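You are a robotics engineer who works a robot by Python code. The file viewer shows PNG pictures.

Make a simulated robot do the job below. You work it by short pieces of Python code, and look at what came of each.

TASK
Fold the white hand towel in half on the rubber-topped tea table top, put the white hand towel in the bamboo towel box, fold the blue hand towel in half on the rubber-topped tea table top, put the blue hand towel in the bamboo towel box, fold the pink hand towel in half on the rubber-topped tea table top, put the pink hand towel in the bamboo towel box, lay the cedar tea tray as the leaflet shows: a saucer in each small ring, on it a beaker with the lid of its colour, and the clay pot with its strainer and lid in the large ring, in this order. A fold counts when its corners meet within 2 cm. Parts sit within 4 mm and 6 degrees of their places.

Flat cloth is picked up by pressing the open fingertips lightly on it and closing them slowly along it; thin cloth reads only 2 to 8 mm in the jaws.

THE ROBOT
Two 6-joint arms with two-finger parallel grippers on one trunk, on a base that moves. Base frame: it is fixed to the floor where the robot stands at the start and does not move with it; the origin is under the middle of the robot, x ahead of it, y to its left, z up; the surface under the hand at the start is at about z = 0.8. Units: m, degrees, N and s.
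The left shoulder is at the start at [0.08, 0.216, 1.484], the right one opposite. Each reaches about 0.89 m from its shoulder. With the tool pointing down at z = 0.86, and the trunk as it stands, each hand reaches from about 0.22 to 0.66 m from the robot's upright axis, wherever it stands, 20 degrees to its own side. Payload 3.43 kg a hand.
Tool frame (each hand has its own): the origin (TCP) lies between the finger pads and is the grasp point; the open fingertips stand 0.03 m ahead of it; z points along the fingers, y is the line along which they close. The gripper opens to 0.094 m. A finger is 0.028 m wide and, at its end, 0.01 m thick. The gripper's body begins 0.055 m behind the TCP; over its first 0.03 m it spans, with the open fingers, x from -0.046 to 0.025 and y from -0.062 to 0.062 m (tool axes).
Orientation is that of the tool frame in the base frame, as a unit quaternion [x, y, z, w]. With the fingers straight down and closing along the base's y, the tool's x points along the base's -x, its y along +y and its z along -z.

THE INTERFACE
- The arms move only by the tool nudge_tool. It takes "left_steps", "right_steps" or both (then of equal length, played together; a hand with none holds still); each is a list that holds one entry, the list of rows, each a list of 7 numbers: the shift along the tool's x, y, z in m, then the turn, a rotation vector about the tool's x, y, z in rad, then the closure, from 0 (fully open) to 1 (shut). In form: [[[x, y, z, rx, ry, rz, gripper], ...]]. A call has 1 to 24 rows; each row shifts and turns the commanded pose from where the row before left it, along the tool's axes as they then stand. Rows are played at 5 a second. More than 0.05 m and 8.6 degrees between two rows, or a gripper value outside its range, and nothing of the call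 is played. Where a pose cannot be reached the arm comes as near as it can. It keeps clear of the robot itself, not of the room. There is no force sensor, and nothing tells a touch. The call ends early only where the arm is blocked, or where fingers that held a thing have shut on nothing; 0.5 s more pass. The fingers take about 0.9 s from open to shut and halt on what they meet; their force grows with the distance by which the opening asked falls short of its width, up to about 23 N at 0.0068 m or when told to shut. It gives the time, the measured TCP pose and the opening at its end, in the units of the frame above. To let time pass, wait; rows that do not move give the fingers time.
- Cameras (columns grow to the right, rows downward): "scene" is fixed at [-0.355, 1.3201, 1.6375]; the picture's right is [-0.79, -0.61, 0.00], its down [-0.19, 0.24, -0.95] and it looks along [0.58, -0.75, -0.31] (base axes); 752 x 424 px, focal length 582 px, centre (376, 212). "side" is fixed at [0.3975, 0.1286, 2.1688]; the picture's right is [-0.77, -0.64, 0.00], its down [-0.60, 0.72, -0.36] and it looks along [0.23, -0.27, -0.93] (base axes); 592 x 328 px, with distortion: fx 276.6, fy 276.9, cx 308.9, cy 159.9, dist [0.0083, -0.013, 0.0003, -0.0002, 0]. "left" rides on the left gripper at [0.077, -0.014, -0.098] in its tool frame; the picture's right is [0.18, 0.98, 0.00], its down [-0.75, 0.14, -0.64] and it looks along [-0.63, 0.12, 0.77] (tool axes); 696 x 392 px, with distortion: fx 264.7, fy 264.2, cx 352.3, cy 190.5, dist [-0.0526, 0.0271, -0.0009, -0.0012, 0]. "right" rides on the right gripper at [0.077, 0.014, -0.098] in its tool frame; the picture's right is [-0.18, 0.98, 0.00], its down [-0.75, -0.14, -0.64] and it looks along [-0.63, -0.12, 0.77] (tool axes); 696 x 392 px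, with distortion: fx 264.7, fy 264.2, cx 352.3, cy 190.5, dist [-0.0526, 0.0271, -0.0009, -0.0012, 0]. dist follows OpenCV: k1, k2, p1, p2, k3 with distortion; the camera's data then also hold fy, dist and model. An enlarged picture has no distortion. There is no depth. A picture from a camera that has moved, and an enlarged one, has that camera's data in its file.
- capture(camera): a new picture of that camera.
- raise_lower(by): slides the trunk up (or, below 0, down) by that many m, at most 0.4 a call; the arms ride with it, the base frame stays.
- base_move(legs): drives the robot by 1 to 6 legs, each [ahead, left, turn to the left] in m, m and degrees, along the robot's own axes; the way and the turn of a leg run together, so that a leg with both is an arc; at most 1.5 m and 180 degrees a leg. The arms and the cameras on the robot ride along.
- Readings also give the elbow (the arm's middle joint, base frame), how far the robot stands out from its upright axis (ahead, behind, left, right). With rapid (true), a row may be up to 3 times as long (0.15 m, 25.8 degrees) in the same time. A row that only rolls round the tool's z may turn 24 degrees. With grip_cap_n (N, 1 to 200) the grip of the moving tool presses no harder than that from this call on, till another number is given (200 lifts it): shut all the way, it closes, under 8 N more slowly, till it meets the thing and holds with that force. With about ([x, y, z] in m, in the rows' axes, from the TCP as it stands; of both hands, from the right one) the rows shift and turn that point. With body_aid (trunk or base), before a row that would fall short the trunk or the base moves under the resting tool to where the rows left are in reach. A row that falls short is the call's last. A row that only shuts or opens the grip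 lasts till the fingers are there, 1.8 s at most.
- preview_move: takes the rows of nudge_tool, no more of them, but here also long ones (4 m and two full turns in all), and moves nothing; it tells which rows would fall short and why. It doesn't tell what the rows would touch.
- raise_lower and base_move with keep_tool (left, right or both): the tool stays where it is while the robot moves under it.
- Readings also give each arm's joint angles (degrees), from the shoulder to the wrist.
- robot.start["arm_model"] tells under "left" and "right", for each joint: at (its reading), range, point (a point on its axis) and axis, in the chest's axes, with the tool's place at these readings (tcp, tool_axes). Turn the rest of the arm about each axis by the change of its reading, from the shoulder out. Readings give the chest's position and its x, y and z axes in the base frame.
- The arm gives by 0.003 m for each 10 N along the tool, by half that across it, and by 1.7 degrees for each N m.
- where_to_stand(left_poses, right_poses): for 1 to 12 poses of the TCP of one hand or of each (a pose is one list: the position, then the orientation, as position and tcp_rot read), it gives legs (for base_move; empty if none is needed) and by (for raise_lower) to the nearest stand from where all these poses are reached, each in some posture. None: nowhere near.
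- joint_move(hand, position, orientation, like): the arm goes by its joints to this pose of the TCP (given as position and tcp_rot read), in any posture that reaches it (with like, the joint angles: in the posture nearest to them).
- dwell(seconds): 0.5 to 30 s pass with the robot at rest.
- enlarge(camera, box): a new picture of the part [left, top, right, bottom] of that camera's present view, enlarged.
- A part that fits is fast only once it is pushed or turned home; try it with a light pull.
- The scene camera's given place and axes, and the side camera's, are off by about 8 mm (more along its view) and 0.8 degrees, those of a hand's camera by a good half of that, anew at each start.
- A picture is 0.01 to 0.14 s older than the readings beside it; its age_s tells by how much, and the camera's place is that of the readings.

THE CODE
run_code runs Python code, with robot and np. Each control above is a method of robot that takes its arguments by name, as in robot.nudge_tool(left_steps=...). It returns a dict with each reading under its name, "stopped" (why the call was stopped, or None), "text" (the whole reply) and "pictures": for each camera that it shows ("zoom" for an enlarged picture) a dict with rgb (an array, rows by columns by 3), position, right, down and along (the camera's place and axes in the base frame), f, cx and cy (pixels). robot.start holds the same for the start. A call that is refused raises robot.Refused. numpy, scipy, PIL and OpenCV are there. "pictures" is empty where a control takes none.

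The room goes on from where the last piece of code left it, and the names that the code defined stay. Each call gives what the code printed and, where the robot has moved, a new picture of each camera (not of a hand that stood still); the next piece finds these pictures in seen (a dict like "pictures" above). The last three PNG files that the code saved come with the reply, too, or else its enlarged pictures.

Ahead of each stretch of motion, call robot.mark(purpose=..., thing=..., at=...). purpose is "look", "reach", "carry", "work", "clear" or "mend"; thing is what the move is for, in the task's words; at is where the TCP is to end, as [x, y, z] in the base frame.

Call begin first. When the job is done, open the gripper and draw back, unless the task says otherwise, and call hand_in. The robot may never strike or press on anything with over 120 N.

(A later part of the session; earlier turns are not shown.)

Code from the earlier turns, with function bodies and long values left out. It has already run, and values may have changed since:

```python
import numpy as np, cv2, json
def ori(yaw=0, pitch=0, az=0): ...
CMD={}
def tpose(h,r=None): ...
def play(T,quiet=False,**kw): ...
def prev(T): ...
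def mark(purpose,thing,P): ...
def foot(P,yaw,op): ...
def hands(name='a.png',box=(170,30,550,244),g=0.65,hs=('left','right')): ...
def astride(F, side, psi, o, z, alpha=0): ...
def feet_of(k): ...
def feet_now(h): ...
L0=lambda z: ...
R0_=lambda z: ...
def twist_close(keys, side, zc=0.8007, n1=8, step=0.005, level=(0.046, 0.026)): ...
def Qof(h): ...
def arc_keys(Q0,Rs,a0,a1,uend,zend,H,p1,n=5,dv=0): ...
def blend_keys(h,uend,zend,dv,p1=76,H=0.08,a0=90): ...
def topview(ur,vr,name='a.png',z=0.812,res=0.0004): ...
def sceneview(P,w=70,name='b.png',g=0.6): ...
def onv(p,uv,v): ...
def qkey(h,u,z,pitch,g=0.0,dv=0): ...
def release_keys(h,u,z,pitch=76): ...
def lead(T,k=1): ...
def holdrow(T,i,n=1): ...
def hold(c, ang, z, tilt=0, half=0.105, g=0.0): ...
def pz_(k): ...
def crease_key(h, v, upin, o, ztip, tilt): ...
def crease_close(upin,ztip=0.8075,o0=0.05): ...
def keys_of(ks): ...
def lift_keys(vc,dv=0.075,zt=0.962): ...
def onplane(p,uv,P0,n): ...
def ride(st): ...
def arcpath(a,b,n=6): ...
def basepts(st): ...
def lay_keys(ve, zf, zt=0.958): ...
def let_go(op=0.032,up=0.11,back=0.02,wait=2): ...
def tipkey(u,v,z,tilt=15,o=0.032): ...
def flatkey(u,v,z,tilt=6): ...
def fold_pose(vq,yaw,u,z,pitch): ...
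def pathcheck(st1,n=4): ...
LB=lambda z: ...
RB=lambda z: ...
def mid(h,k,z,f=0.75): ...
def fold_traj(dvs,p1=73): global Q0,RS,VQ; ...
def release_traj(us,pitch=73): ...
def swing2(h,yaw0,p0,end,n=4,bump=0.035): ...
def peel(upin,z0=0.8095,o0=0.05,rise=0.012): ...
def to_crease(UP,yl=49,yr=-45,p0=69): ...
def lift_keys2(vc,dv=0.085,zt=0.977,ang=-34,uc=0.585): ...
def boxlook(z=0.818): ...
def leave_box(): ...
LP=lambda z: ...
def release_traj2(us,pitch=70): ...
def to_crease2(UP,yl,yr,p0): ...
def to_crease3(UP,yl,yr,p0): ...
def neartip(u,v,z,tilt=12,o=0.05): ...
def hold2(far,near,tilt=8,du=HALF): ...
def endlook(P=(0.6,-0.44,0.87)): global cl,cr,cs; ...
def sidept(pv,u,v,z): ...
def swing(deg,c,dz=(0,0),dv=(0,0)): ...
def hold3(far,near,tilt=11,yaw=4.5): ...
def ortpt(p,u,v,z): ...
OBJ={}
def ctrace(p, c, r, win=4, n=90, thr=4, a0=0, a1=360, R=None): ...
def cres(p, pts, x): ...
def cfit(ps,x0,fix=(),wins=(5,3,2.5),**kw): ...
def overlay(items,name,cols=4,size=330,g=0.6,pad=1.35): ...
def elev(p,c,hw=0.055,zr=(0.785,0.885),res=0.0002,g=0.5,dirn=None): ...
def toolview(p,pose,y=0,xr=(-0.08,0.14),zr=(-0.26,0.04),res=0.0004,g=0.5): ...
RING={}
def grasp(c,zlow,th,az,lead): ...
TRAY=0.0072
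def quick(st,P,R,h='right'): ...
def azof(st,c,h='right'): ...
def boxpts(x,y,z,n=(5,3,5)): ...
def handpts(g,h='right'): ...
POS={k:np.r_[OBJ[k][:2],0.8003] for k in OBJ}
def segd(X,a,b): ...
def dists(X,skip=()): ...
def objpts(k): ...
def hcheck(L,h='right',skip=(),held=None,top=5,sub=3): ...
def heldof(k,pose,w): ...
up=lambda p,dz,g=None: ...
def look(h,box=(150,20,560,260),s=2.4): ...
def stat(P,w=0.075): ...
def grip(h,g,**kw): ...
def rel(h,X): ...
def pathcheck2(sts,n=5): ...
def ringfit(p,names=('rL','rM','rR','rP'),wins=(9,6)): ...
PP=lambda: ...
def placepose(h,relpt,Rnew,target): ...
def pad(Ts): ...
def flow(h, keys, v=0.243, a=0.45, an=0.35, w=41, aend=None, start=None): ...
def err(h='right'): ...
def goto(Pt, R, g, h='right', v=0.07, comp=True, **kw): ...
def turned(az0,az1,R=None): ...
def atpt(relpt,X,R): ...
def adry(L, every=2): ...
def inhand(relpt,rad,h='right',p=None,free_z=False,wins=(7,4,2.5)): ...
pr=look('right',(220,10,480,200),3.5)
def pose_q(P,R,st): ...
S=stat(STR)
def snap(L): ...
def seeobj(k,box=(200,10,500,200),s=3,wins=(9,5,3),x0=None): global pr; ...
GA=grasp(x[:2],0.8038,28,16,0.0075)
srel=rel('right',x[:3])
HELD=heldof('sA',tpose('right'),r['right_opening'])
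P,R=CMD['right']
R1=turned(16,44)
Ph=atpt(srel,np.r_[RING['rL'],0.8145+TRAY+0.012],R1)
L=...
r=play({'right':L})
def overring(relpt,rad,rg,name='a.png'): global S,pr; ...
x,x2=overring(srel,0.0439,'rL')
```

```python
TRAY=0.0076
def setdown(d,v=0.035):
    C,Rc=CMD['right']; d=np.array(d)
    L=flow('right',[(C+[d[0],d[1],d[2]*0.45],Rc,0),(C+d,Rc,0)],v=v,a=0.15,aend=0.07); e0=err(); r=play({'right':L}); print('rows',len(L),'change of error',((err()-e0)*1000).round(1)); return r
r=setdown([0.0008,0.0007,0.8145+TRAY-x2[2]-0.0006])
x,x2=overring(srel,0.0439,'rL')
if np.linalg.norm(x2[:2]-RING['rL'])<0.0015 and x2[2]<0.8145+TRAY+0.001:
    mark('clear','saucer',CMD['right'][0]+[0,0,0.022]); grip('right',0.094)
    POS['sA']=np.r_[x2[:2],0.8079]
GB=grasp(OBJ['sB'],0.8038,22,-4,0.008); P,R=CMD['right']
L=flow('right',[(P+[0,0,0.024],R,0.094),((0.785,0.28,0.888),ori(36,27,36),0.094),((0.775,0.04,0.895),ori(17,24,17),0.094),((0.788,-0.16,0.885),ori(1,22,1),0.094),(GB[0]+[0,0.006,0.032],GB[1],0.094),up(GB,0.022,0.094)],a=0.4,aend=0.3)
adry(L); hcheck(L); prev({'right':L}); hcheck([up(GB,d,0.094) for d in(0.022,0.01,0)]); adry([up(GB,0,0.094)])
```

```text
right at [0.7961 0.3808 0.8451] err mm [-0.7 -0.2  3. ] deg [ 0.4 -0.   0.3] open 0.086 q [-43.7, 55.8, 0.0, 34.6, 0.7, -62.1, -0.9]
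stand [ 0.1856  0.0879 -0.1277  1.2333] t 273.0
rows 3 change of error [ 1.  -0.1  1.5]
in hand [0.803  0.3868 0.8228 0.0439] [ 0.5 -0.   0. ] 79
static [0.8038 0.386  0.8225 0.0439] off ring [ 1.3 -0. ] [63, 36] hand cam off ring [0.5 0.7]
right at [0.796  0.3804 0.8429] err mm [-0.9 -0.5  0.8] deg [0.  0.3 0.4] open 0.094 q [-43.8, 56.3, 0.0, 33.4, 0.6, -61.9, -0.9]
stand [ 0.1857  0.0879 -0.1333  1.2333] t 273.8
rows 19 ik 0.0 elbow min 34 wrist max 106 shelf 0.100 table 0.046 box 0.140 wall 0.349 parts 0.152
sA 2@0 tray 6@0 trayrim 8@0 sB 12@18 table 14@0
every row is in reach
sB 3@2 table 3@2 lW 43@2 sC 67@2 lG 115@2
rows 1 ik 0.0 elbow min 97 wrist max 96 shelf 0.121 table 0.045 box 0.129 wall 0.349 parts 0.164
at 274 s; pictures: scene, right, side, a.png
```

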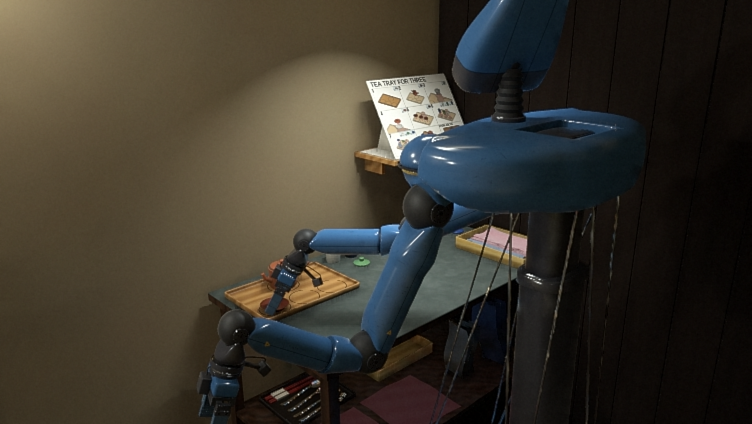

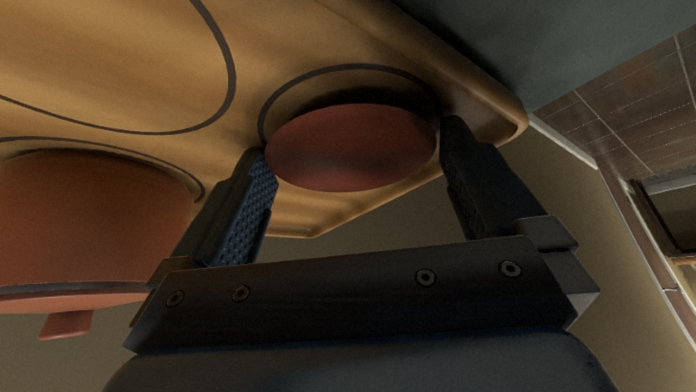

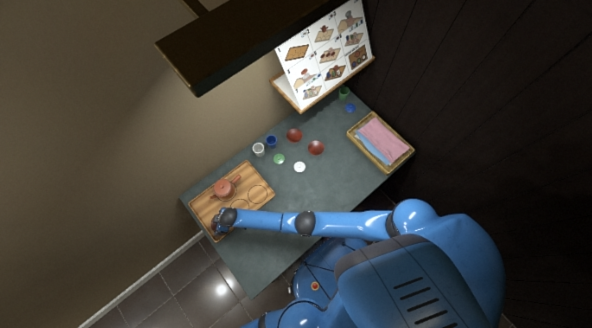

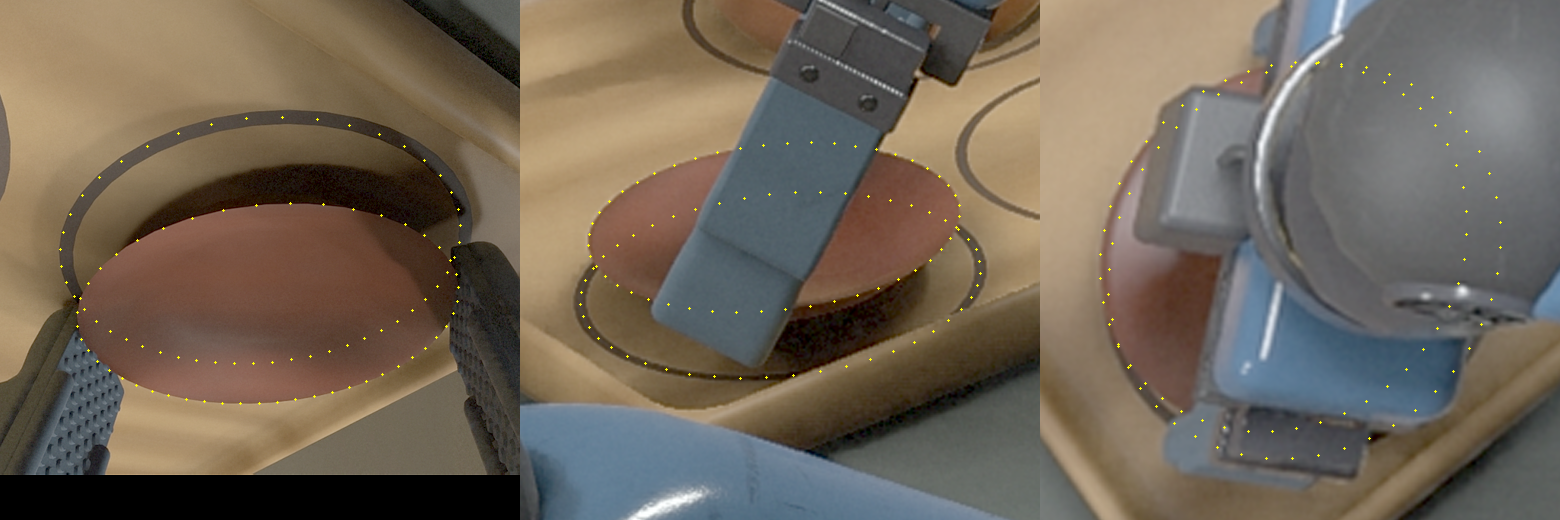

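```python
mark('reach','saucer',GB[0])
r=play({'right':L})
def verify(k,rg,z,rad,name='b.png',fix=()):
    S=stat(np.r_[RING[rg],z-0.01]); x2,inl=cfit(S,np.r_[RING[rg],z,rad],fix=fix,wins=(5,3,2)); print(k,'lies at',x2.round(4),'off ring',((x2[:2]-RING[rg])*1000).round(1),[len(i) for i in inl])
    overlay([(p,[x2],None) for p in S],name,cols=2,size=420,pad=1.7); return x2
xv=verify('sA','rL',0.8222,0.0439); POS['sA'][:2]=xv[:2]
x=seeobj('sB')
GB=grasp(x[:2],0.8038,22,-4,0.008)
r=goto(*GB,0.094)
if tpose('right')[0][2]-GB[0][2]<0.002: r=grip('right',0.0,grip_cap_n=16)
x=seeobj('sB',box=(200,20,500,220),x0=x); srel=rel('right',x[:3]); POS['sB'][:2]=x[:2]; HELD=heldof('sB',tpose('right'),r['right_opening'])
overlay([(pr,[x],None)],'a.png',cols=1,size=500,pad=1.4,g=0.5)
P,R=CMD['right']; R1=turned(-4,38); Ph=atpt(srel,np.r_[RING['rM'],0.8145+TRAY+0.012],R1)
L=flow('right',[(P+[0,0.001,0.022],R,0),((0.785,-0.14,0.885),turned(-4,2),0),((0.775,0.02,0.892),turned(-4,16),0),((0.785,0.19,0.886),turned(-4,32),0),(Ph+[-0.001,-0.008,0.012],R1,0),(Ph,R1,0)],v=0.24,a=0.35,an=0.3,aend=0.25)
adry(L); hcheck(L,held=HELD); prev({'right':L}); hcheck([(Ph-[0,0,0.012],R1,0.094)],skip=('sB',))
```

```text
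right at [ 0.7969 -0.2236  0.8591] err mm [ 1.5 -0.8  0.2] deg [ 0.3 -0.   0.2] open 0.094 q [11.2, 22.8, 0.0, 98.9, 3.1, -100.0, -6.3]
stand [ 0.1856  0.0878 -0.1277  1.2333] t 278.0
sA lies at [0.8036 0.3856 0.8223 0.044 ] off ring [ 1.1 -0.4] [89, 67]
sB [ 0.8018 -0.2229  0.8145  0.044 ] [0.2 0.4] 86
right at [ 0.7955 -0.2215  0.8371] err mm [1.4 0.1 0.5] deg [ 0.2 -0.   0.2] open 0.094 q [11.0, 21.2, 0.0, 97.2, 2.9, -96.6, -6.3]
stand [ 0.1856  0.0877 -0.1277  1.2333] t 279.1
right at [ 0.7953 -0.222   0.8378] err mm [ 1.1 -0.3  1.2] deg [ 0.2 -0.   0.2] open 0.0866 q [11.0, 21.2, 0.0, 97.3, 3.0, -96.7, -6.3]
stand [ 0.1856  0.0878 -0.1277  1.2333] t 280.2
sB [ 0.8014 -0.2225  0.8145  0.044 ] [-0.4  0.4] 73
rows 17 ik 0.0 elbow min 63 wrist max 107 shelf 0.104 table 0.045 box 0.133 wall 0.350 parts 0.161
table 9@0 load:trayrim 11@16 tray 17@16 trayrim 17@16 sA 20@16
every row is in reach
tray 5@0 trayrim 11@0 table 12@0 sA 14@0 pot 29@0
at 280 s; pictures: scene, right, side, b.png, a.png
```

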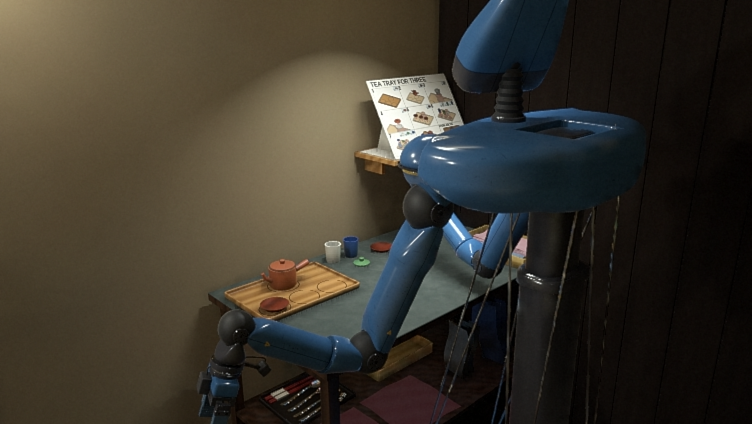

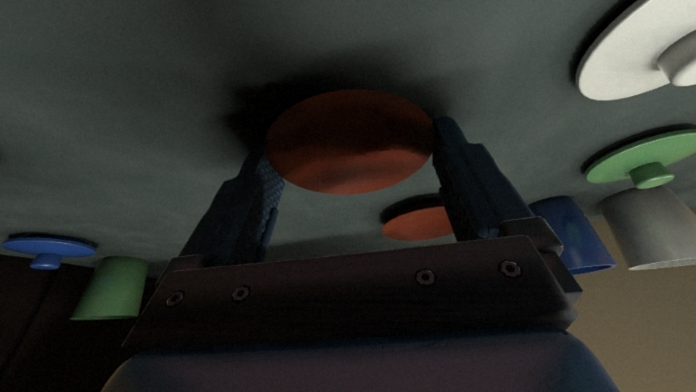

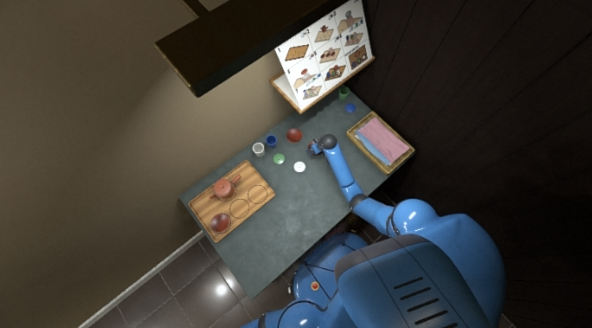

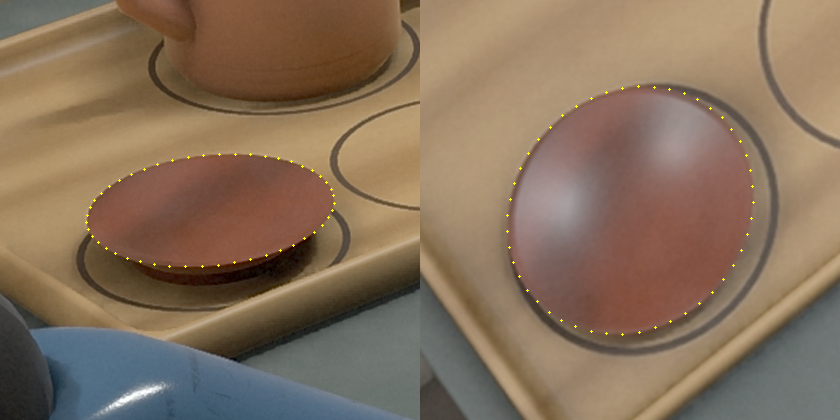

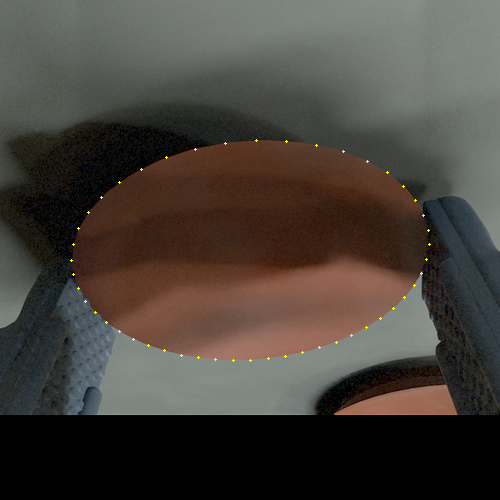

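```python
mark('carry','saucer',Ph-[0,0,0.012])
r=play({'right':L})
x,x2=overring(srel,0.044,'rM')
```

```text
right at [0.7968 0.2725 0.8585] err mm [-0.9  0.1  1.1] deg [ 0.   0.1 -0.1] open 0.0866 q [-36.9, 43.0, 0.0, 63.6, 0.5, -84.7, -1.1]
stand [ 0.1857  0.0879 -0.1277  1.2333] t 284.2
in hand [0.8021 0.2761 0.8352 0.044 ] [ 0.4 -0.   0. ] 65
static [0.8036 0.2748 0.8346 0.044 ] off ring [ 0.9 -1.3] [65, 26] hand cam off ring [-0.5  0. ]
at 284 s; pictures: scene, right, side, a.png
```

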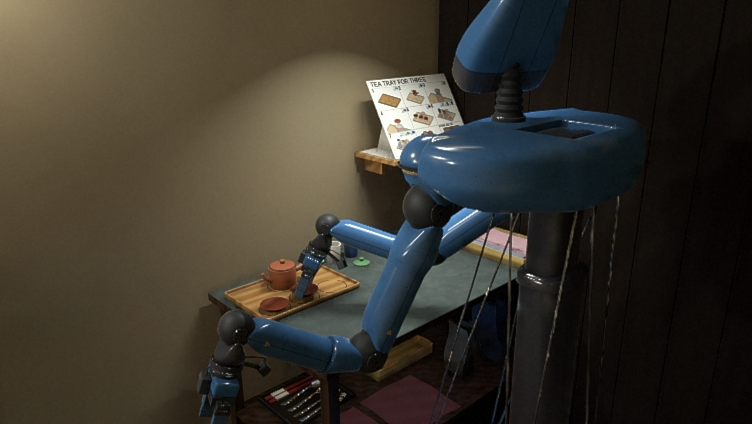

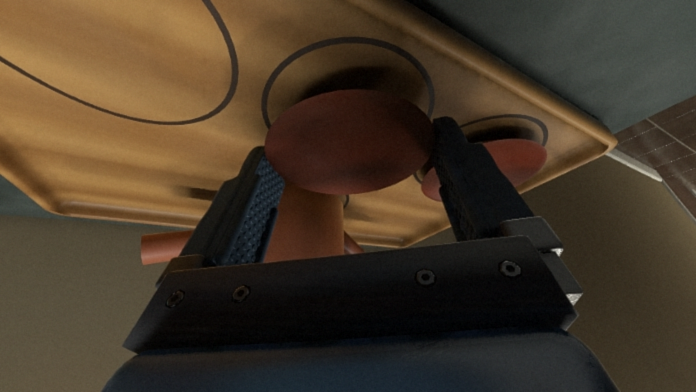

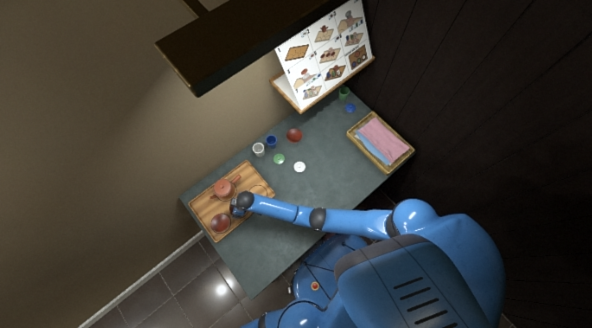

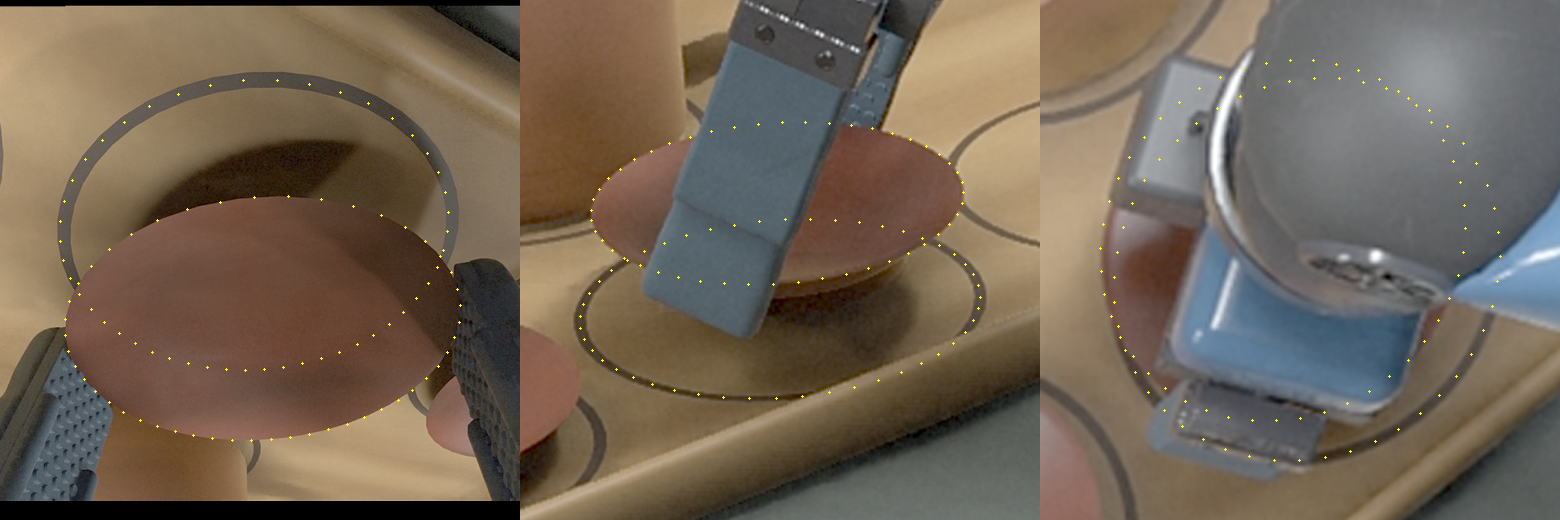

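```python
r=setdown([-0.0008,0.0008,0.8145+TRAY-(x2[2]+x[2])/2-0.0003])
x,x2=overring(srel,0.044,'rM')
if np.linalg.norm(x2[:2]-RING['rM'])<0.002 and x2[2]<0.8145+TRAY+0.001:
    mark('clear','saucer',CMD['right'][0]+[0,0,0.022]); grip('right',0.094)
    POS['sB']=np.r_[x2[:2],0.8079]
GC=grasp(OBJ['sC'],0.8038,27,0,0.0075); P,R=CMD['right']
L=flow('right',[(P+[0,0,0.024],R,0.094),((0.80,0.17,0.89),ori(30,23,30),0.094),((0.825,0.0,0.897),ori(15,25,15),0.094),((0.885,-0.135,0.885),ori(3,27,3),0.094),(GC[0]+[-0.004,0.004,0.032],GC[1],0.094),up(GC,0.022,0.094)],a=0.4,aend=0.3)
adry(L); hcheck(L); prev({'right':L}); hcheck([up(GC,d,0.094) for d in(0.022,0.01,0)]); adry([up(GC,0,0.094)])
```

```text
right at [0.796  0.2732 0.846 ] err mm [-0.9 -0.1  1.7] deg [ 0.   0.1 -0.1] open 0.0866 q [-37.1, 42.6, 0.0, 62.2, 0.5, -82.8, -1.0]
stand [ 0.1857  0.0878 -0.1277  1.2333] t 285.2
rows 3 change of error [-0.  -0.1  0.6]
in hand [0.8012 0.2768 0.8227 0.044 ] [ 0.2 -0.   0. ] 72
static [0.8008 0.2767 0.8232 0.044 ] off ring [-1.9  0.6] [62, 20] hand cam off ring [-1.5  0.7]
rows 16 ik 0.0 elbow min 62 wrist max 100 shelf 0.039 table 0.068 box 0.208 wall 0.388 parts 0.153
tray 10@0 sC 12@15 trayrim 15@1 table 17@0 sA 19@1
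every row is in reach
sC 3@2 table 3@2 bB 35@1 sB 53@2 lG 61@2
rows 1 ik 0.0 elbow min 67 wrist max 78 shelf 0.073 table 0.066 box 0.202 wall 0.388 parts 0.138
at 285 s; pictures: scene, right, side, a.png
```

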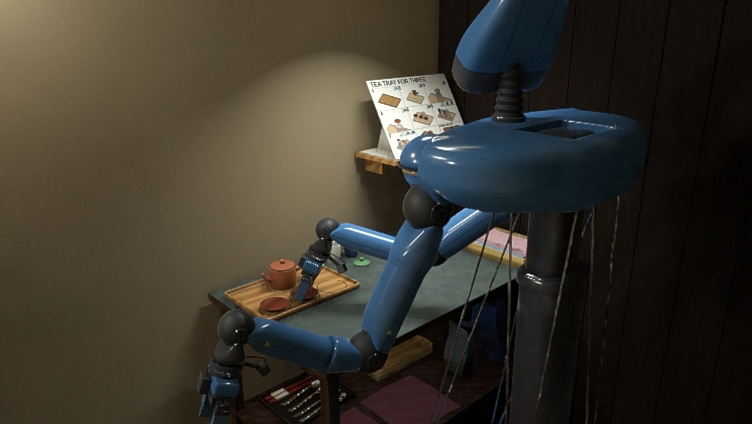

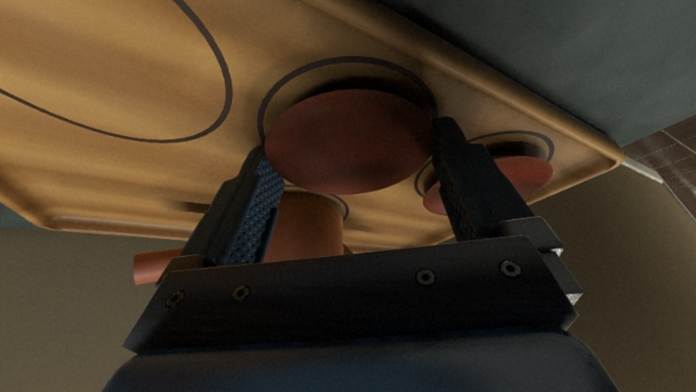

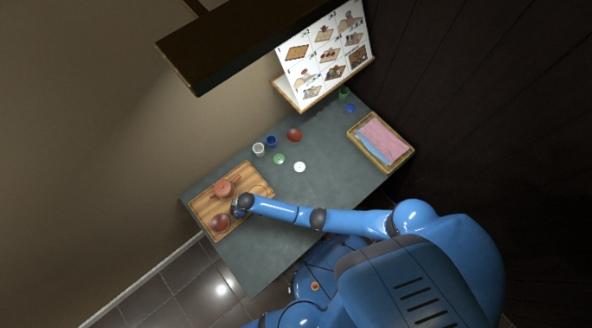

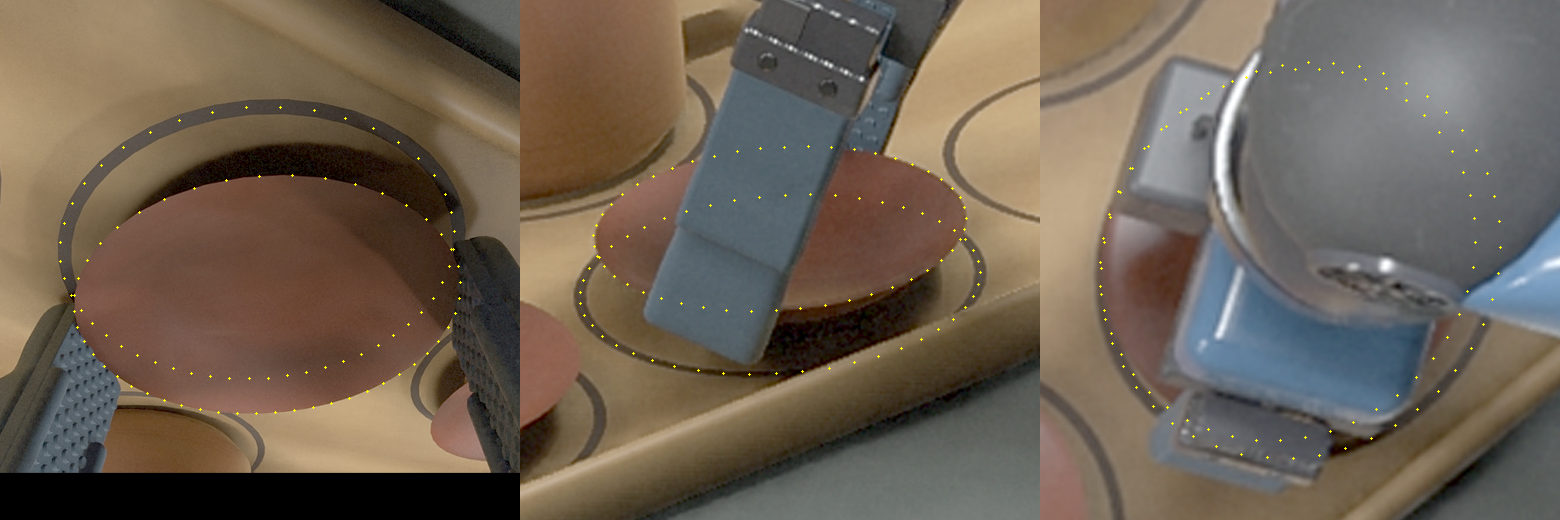

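```python
mark('clear','saucer',CMD['right'][0]+[0,0,0.022]); grip('right',0.094,quiet=True)
POS['sB']=np.r_[RING['rM'],0.8079]
mark('reach','saucer',GC[0])
r=play({'right':L})
xv=verify('sB','rM',0.8222,0.0439); POS['sB'][:2]=xv[:2]
x=seeobj('sC')
GC=grasp(x[:2],0.8038,27,0,0.0075)
r=goto(*GC,0.094)
if tpose('right')[0][2]-GC[0][2]<0.002: r=grip('right',0.0,grip_cap_n=16)
x=seeobj('sC',box=(200,20,500,220),x0=x); srel=rel('right',x[:3]); POS['sC'][:2]=x[:2]; HELD=heldof('sC',tpose('right'),r['right_opening'])
overlay([(pr,[x],None)],'a.png',cols=1,size=500,pad=1.4,g=0.5)
P,R=CMD['right']; R1=turned(0,40); Ph=atpt(srel,np.r_[RING['rR'],0.8145+TRAY+0.014],R1)
L=flow('right',[(P+[-0.001,0,0.02],R,0),((0.875,-0.14,0.882),turned(0,7),0),((0.82,-0.02,0.89),turned(0,21),0),((0.798,0.10,0.885),turned(0,35),0),(Ph+[0,-0.008,0.012],R1,0),(Ph,R1,0)],v=0.22,a=0.35,an=0.3,aend=0.25)
adry(L); hcheck(L,held=HELD); prev({'right':L}); hcheck([(Ph-[0,0,0.014],R1,0.094)],skip=('sC',))
```

```text
right at [ 0.926  -0.1813  0.8603] err mm [0.7 0.3 1.4] deg [ 0.1 -0.   0. ] open 0.094 q [5.2, 39.2, 0.0, 69.6, 2.5, -81.9, -5.2]
stand [ 0.1857  0.0877 -0.1277  1.2333] t 289.5
sB lies at [0.8026 0.2758 0.8222 0.0441] off ring [-0.1 -0.3] [79, 62]
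sC [ 0.9344 -0.1807  0.8143  0.044 ] [0.5 1. ] 90
right at [ 0.9261 -0.1803  0.8359] err mm [1.1 0.7 0.4] deg [-0.   0.1  0.1] open 0.094 q [5.1, 38.4, 0.0, 66.6, 2.5, -78.2, -5.3]
stand [ 0.1857  0.0878 -0.1277  1.2333] t 290.7
right at [ 0.9261 -0.1807  0.8365] err mm [1.  0.3 1. ] deg [-0.   0.1  0.1] open 0.0856 q [5.2, 38.4, 0.0, 66.6, 2.5, -78.2, -5.3]
stand [ 0.1855  0.0877 -0.1277  1.2333] t 292.0
sC [ 0.934  -0.181   0.8143  0.044 ] [-0.4 -0.3] 79
rows 15 ik 0.0 elbow min 67 wrist max 98 shelf 0.045 table 0.058 box 0.204 wall 0.389 parts 0.141
table 8@0 load:trayrim 12@14 trayrim 17@14 tray 17@14 load:sB 22@14
every row is in reach
tray 3@0 trayrim 10@0 table 11@0 sB 15@0 handle 79@0
at 292 s; pictures: scene, right, side, b.png, a.png
```

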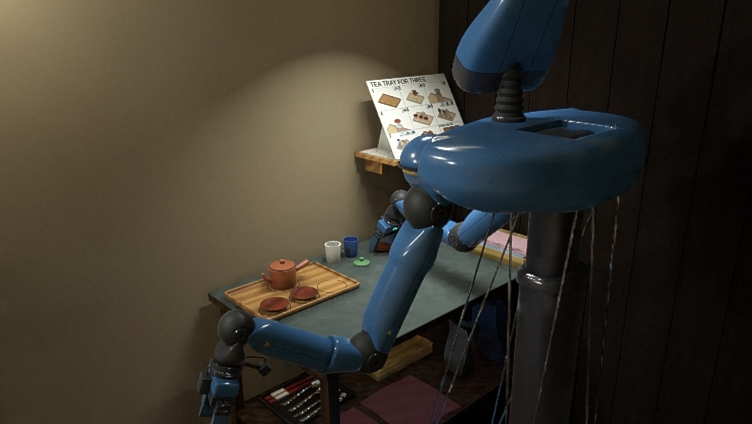

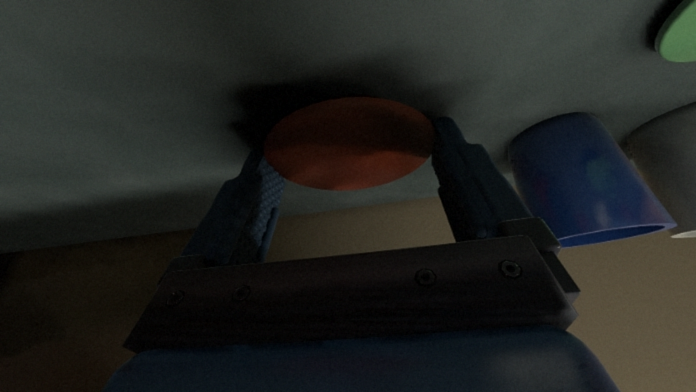

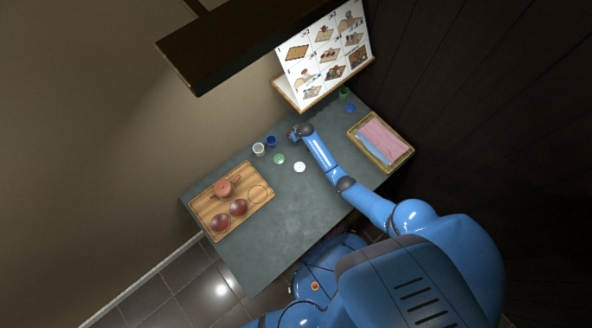

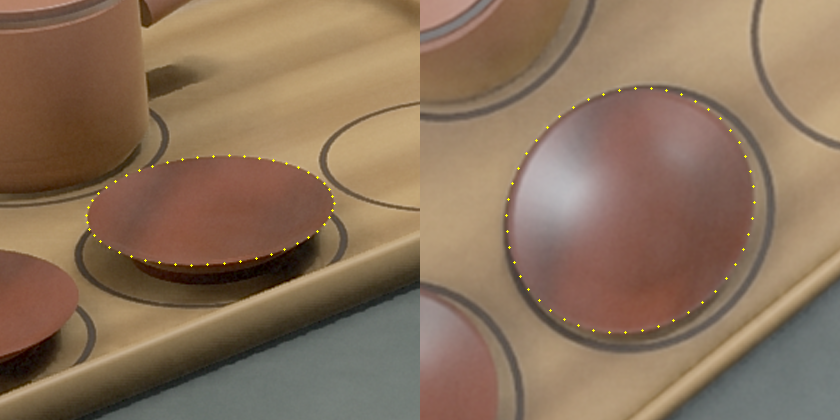

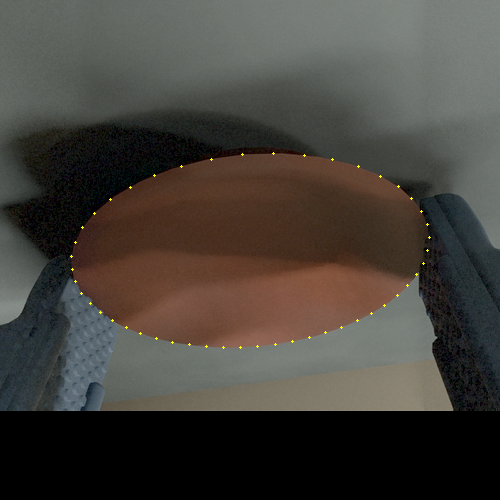

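```python
BIAS=np.array([-0.0008,0.0010])
mark('carry','saucer',Ph-[0,0,0.014])
r=play({'right':L})
x,x2=overring(srel,0.044,'rR')
d=RING['rR']+BIAS-x[:2]; print(d)
if np.linalg.norm(d)<0.004 and abs(x2[2]-x[2])<0.002:
    r=setdown([d[0]-0.0002,d[1],0.8145+TRAY-x[2]-0.0002])
    x,x2=overring(srel,0.044,'rR')
```

```text
right at [0.7962 0.1606 0.8593] err mm [-0.5 -0.6  1. ] deg [ 0.2 -0.2  0.1] open 0.0856 q [-26.6, 29.5, 0.0, 86.4, 6.2, -89.3, -12.3]
stand [ 0.1858  0.0878 -0.1277  1.2333] t 295.5
in hand [0.8026 0.1653 0.8372 0.044 ] [ 0.  -0.2  0. ] 67
static [0.7995 0.1672 0.8391 0.044 ] off ring [-3.5  1.2] [63, 28] hand cam off ring [-0.3 -0.7]
[-0.0005  0.0017]
right at [0.7957 0.1628 0.8443] err mm [-0.3 -0.   1.3] deg [ 0.1 -0.2  0.1] open 0.0856 q [-26.8, 28.9, 0.0, 84.7, 6.1, -86.9, -12.3]
stand [ 0.1857  0.0878 -0.1277  1.2333] t 296.5
rows 4 change of error [0.2 0.5 0.3]
in hand [0.8024 0.1677 0.8222 0.044 ] [ 0.3 -0.   0. ] 80
static [0.7995 0.1693 0.8242 0.044 ] off ring [-3.5  3.2] [65, 18] hand cam off ring [-0.6  1.7]
at 297 s; pictures: scene, right, side, a.png
```

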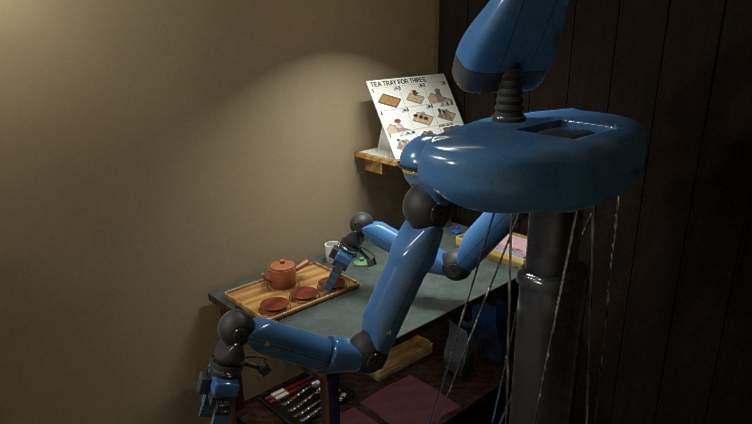

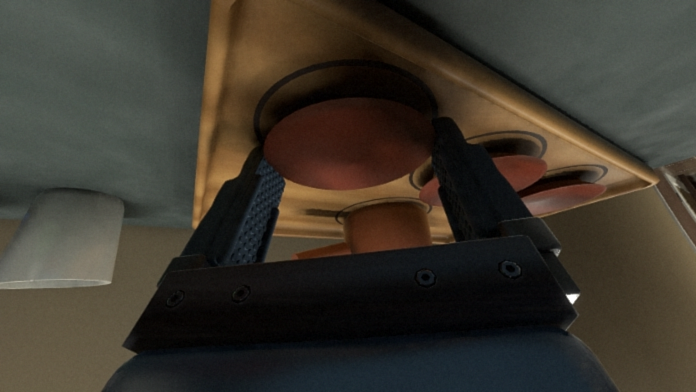

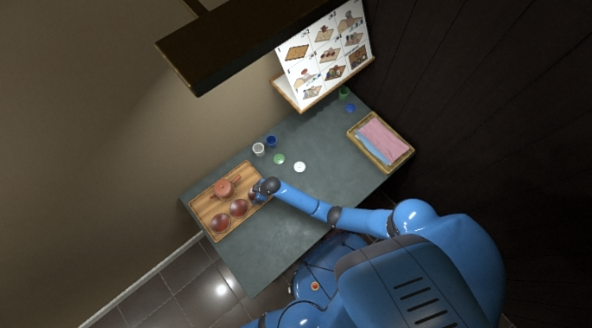

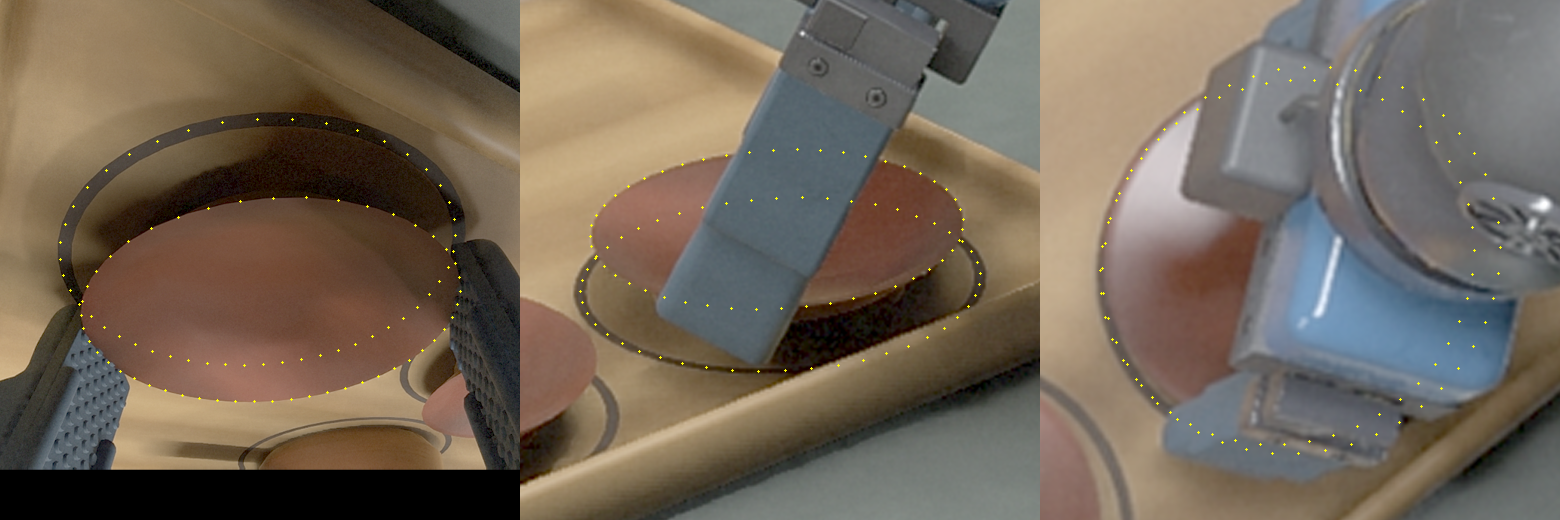

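```python
def overring(relpt,rad,rg,name='a.png',tgt=None):
    global pr,S
    tgt=RING[rg] if tgt is None else tgt
    pr=look('right',(200,10,500,230),3); x=inhand(relpt,rad,p=pr)
    S=stat(x[:3]-[0,0,0.02]); x2,inl=cfit(S[:1],x,fix=(2,3),wins=(4,3,2)); print('scene off',((x2[:2]-tgt)*1000).round(1),[len(i) for i in inl],'hand cam off',((x[:2]-BIAS-tgt)*1000).round(1))
    rg_=np.r_[RING[rg],0.8077,0.0474]
    overlay([(pr,[x,rg_],None),(S[0],[x2,rg_],None)],name,cols=2,size=640,pad=1.3,g=0.5); return x,x2
mark('clear','saucer',CMD['right'][0]+[0,0,0.022]); grip('right',0.094)
POS['sC']=np.r_[RING['rR'],0.8079]
for az in(-20,-10,20,28,35):
    G=grasp(OBJ['bB'],0.843,26,az,0.008); print(az,end=' '); hcheck([up(G,d,0.074) for d in(0.035,0.02,0)]); adry([up(G,0,0.074),up(G,0.035,0.074)])
```

```text
right at [0.7954 0.1623 0.8437] err mm [-0.6 -0.5  0.7] deg [ 0.1 -0.2  0.1] open 0.094 q [-26.8, 28.8, 0.0, 84.7, 6.1, -86.9, -12.3]
stand [ 0.1857  0.0878 -0.1277  1.2333] t 297.3
-20 bW 0@2 bB 8@2 table 43@2 wallB 53@0 lG 68@2
rows 2 ik 0.0 elbow min 51 wrist max 84 shelf 0.099 table 0.107 box 0.307 wall 0.448 parts 0.154
-10 bW 0@2 bB 8@2 table 43@2 wallB 60@1 lG 67@2
rows 2 ik 0.0 elbow min 54 wrist max 84 shelf 0.086 table 0.107 box 0.295 wall 0.448 parts 0.154
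20 bW 1@2 bB 8@2 table 43@2 lG 50@2 wallB 53@0
rows 2 ik 0.0 elbow min 55 wrist max 84 shelf 0.041 table 0.107 box 0.274 wall 0.448 parts 0.154
28 bW 3@2 bB 8@2 table 43@2 lG 45@2 wallB 47@0
rows 2 ik 0.0 elbow min 52 wrist max 84 shelf 0.030 table 0.107 box 0.272 wall 0.448 parts 0.154
35 bW 7@2 bB 8@2 wallB 41@1 lG 42@2 table 43@2
rows 2 ik 0.0 elbow min 49 wrist max 84 shelf 0.022 table 0.107 box 0.272 wall 0.448 parts 0.154
at 297 s; pictures: scene, right, side
```

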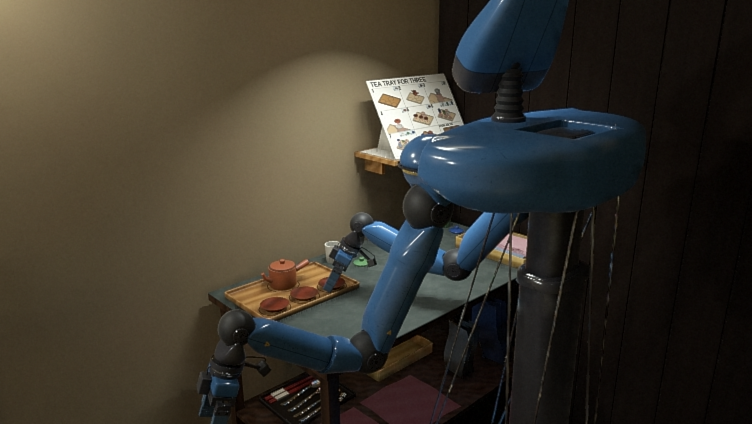

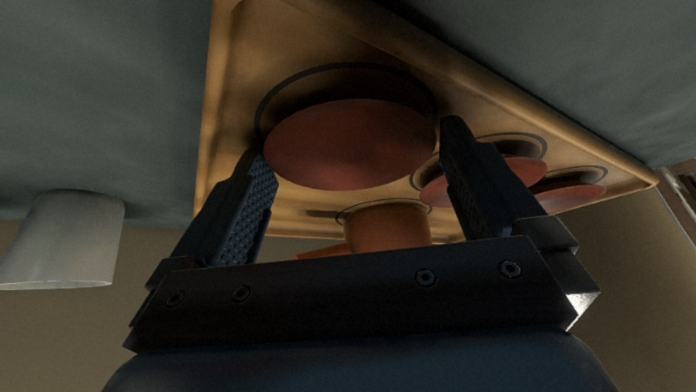

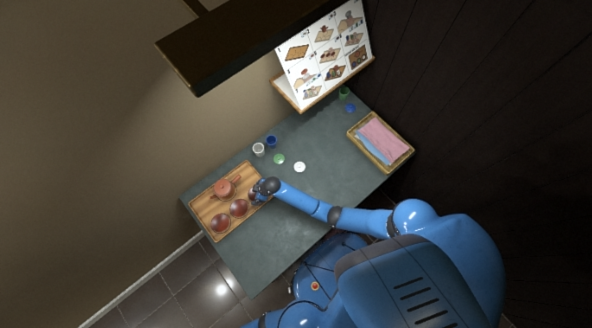

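```python
for az,g,zl,ld in((25,0.067,0.846,0.009),(30,0.067,0.846,0.009),(33,0.068,0.846,0.009),(-25,0.067,0.846,0.006),(-32,0.067,0.846,0.006)):
    G=grasp(OBJ['bB'],zl,26,az,ld); print(az,end=' '); hcheck([up(G,d,g) for d in(0.035,0.02,0)]); adry([up(G,0,g),up(G,0.035,g)])
GBk=grasp(OBJ['bB'],0.846,26,30,0.009); P,R=CMD['right']
L=flow('right',[(P+[0,0,0.025],R,0.094),((0.83,0.09,0.905),ori(37,27,37),0.085),((0.905,-0.02,0.925),ori(32,26,32),0.067),(GBk[0]+[-0.006,0.003,0.041],GBk[1],0.067),up(GBk,0.032,0.067)],v=0.22,a=0.4,aend=0.3)
adry(L); hcheck(L); prev({'right':L})
```

```text
25 bB 5@2 bW 5@2 table 46@2 lG 49@2 wallB 51@0
rows 2 ik 0.0 elbow min 54 wrist max 84 shelf 0.032 table 0.110 box 0.272 wall 0.448 parts 0.157
30 bB 5@2 bW 7@2 table 46@2 wallB 46@0 lG 47@2
rows 2 ik 0.0 elbow min 52 wrist max 85 shelf 0.025 table 0.110 box 0.271 wall 0.448 parts 0.157
33 bB 5@2 bW 8@2 wallB 44@0 lG 45@2 table 46@2
rows 2 ik 0.0 elbow min 51 wrist max 85 shelf 0.022 table 0.110 box 0.272 wall 0.448 parts 0.157
-25 bW 0@2 bB 5@2 table 46@2 wallB 48@1 lG 68@2
rows 2 ik 0.0 elbow min 48 wrist max 84 shelf 0.103 table 0.110 box 0.315 wall 0.448 parts 0.157
-32 bW 0@2 bB 5@2 wallB 42@0 table 46@2 lG 64@2
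rows 2 ik 0.0 elbow min 44 wrist max 85 shelf 0.111 table 0.110 box 0.326 wall 0.448 parts 0.156
rows 12 ik 0.0 elbow min 56 wrist max 97 shelf 0.025 table 0.071 box 0.268 wall 0.448 parts 0.170
sC 1@0 tray 9@0 trayrim 11@0 bB 14@11 sB 16@0
every row is in reach
at 297 s; pictures: scene, side
```

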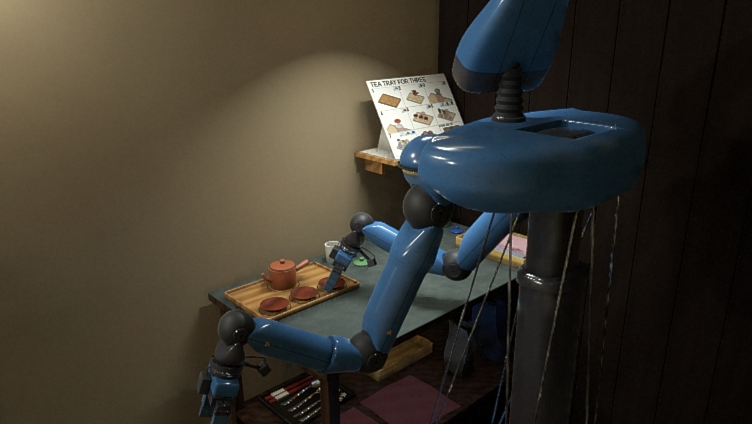

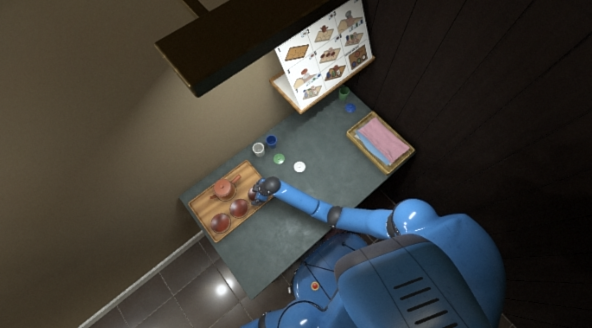

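```python
mark('reach','blue beaker',GBk[0])
r=play({'right':snap(L)})
xv=verify('sC','rR',0.8222,0.0439); POS['sC'][:2]=xv[:2]
x=seeobj('bB'); xw,inl=cfit([pr],OBJ['bW'],fix=(2,3),wins=(9,5,3)); print('bW',((xw-OBJ['bW'])*1000).round(1),len(inl[0]))
overlay([(pr,[x,xw],None)],'a.png',cols=1,size=800,pad=1.3,g=0.5)
```

```text
right at [ 0.9628 -0.0639  0.9125] err mm [0.4 0.6 1.4] deg [-0.   0.2  0.1] open 0.067 q [-1.9, 51.6, 0.0, 55.9, 12.1, -84.6, -27.1]
stand [ 0.1857  0.0878 -0.1277  1.2333] t 300.2
sC lies at [0.8021 0.1663 0.8223 0.044 ] off ring [-0.8  0.3] [83, 47]
bB [ 0.9705 -0.0585  0.8654  0.0291] [-0.3  1.3] 62
bW [-0.3  1.   0.   0. ] 50
at 300 s; pictures: scene, right, side, b.png, a.png
```

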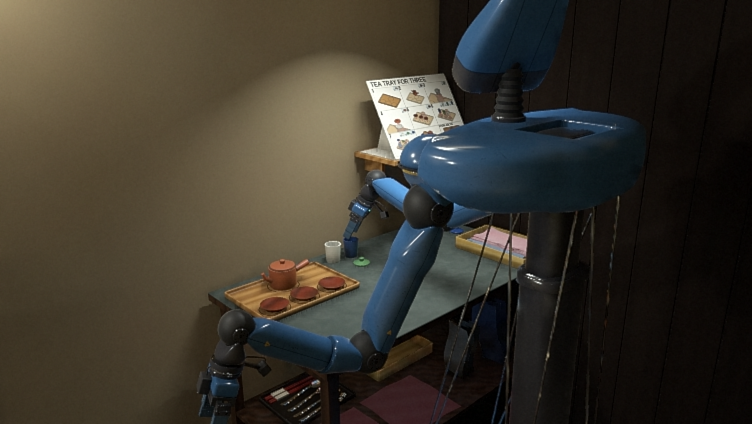

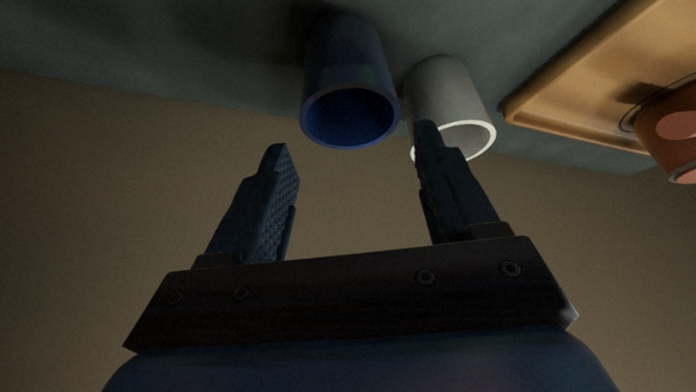

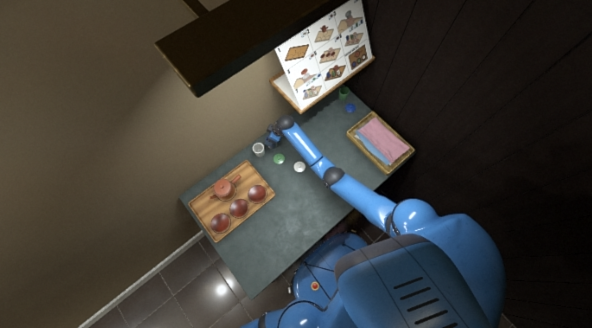

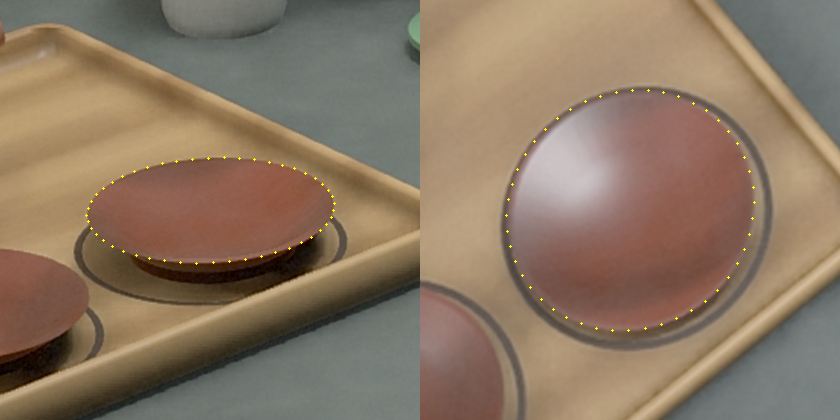

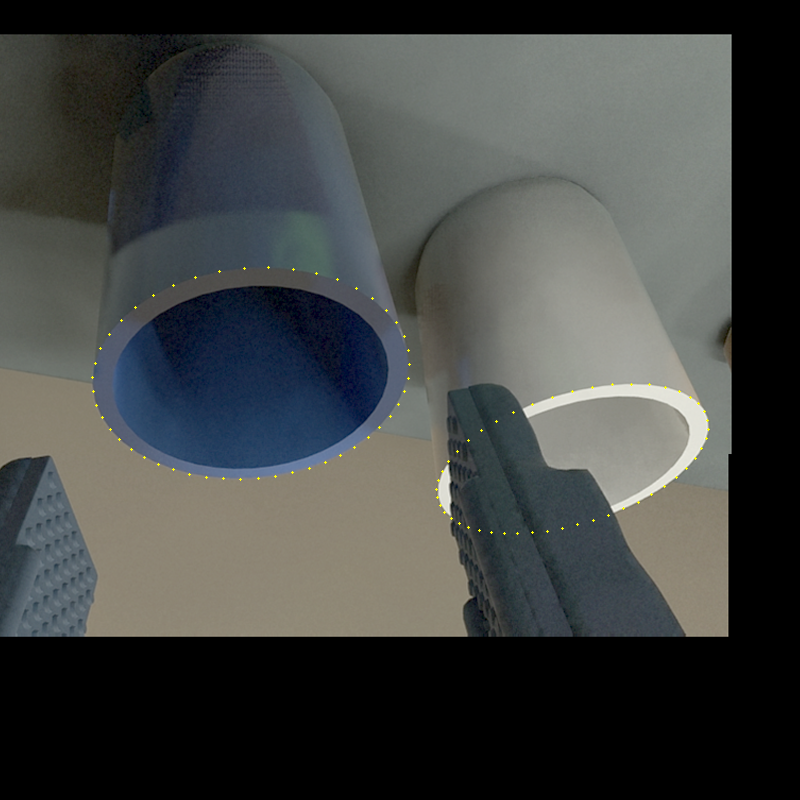

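```python
GBk=grasp(x[:2],0.846,26,30,0.009)
r=goto(*GBk,0.067)
if tpose('right')[0][2]-GBk[0][2]<0.002: r=grip('right',0.0,grip_cap_n=16)
x=seeobj('bB',box=(200,20,500,220),x0=x); brel=rel('right',x[:3]); POS['bB'][:2]=x[:2]; HELD=heldof('bB',tpose('right'),r['right_opening'])
overlay([(pr,[x],None)],'a.png',cols=1,size=500,pad=1.6,g=0.5)
def mid2(k,rg): return (POS[k][:2]*2+RING[rg])/3
tg=mid2('sA','rL')
P,R=CMD['right']; R1=turned(30,44); Ph=atpt(brel,np.r_[tg+BIAS,0.8654+TRAY+0.018],R1)
L=flow('right',[(P+[-0.001,0,0.024],R,0),((0.90,-0.055,0.928),turned(30,30),0),((0.81,0.05,0.935),turned(30,32),0),((0.775,0.22,0.932),turned(30,38),0),(Ph+[-0.003,-0.012,0.014],R1,0),(Ph,R1,0)],v=0.24,a=0.35,an=0.3,aend=0.25)
adry(L); hcheck(L,held=HELD,top=8); prev({'right':L}); hcheck([(Ph-[0,0,0.012],R1,0.075)],skip=('bB',))
```

```text
right at [ 0.9624 -0.063   0.8786] err mm [0.5 0.8 0.9] deg [-0.   0.2  0.1] open 0.067 q [-2.0, 50.3, 0.0, 52.3, 12.2, -79.8, -28.1]
stand [ 0.1858  0.0877 -0.1277  1.2333] t 301.4
right at [ 0.9623 -0.0631  0.8789] err mm [0.4 0.7 1.2] deg [-0.   0.2  0.1] open 0.0572 q [-1.9, 50.2, 0.0, 52.4, 12.3, -79.7, -28.1]
stand [ 0.1855  0.0877 -0.1277  1.2333] t 303.0
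bB [ 0.9712 -0.0585  0.8654  0.0291] [ 0.7 -0. ] 56
rows 18 ik 0.0 elbow min 43 wrist max 105 shelf 0.028 table 0.078 box 0.251 wall 0.448 parts 0.162
load:sA 4@17 bW 10@0 load:bW 21@0 load:lG 23@4 load:sB 23@14 load:trayrim 27@17 load:sC 31@11 wallB 47@0
every row is in reach
sA 37@0 trayrim 44@0 sB 49@0 tray 52@0 table 59@0
at 303 s; pictures: scene, right, side, a.png
```

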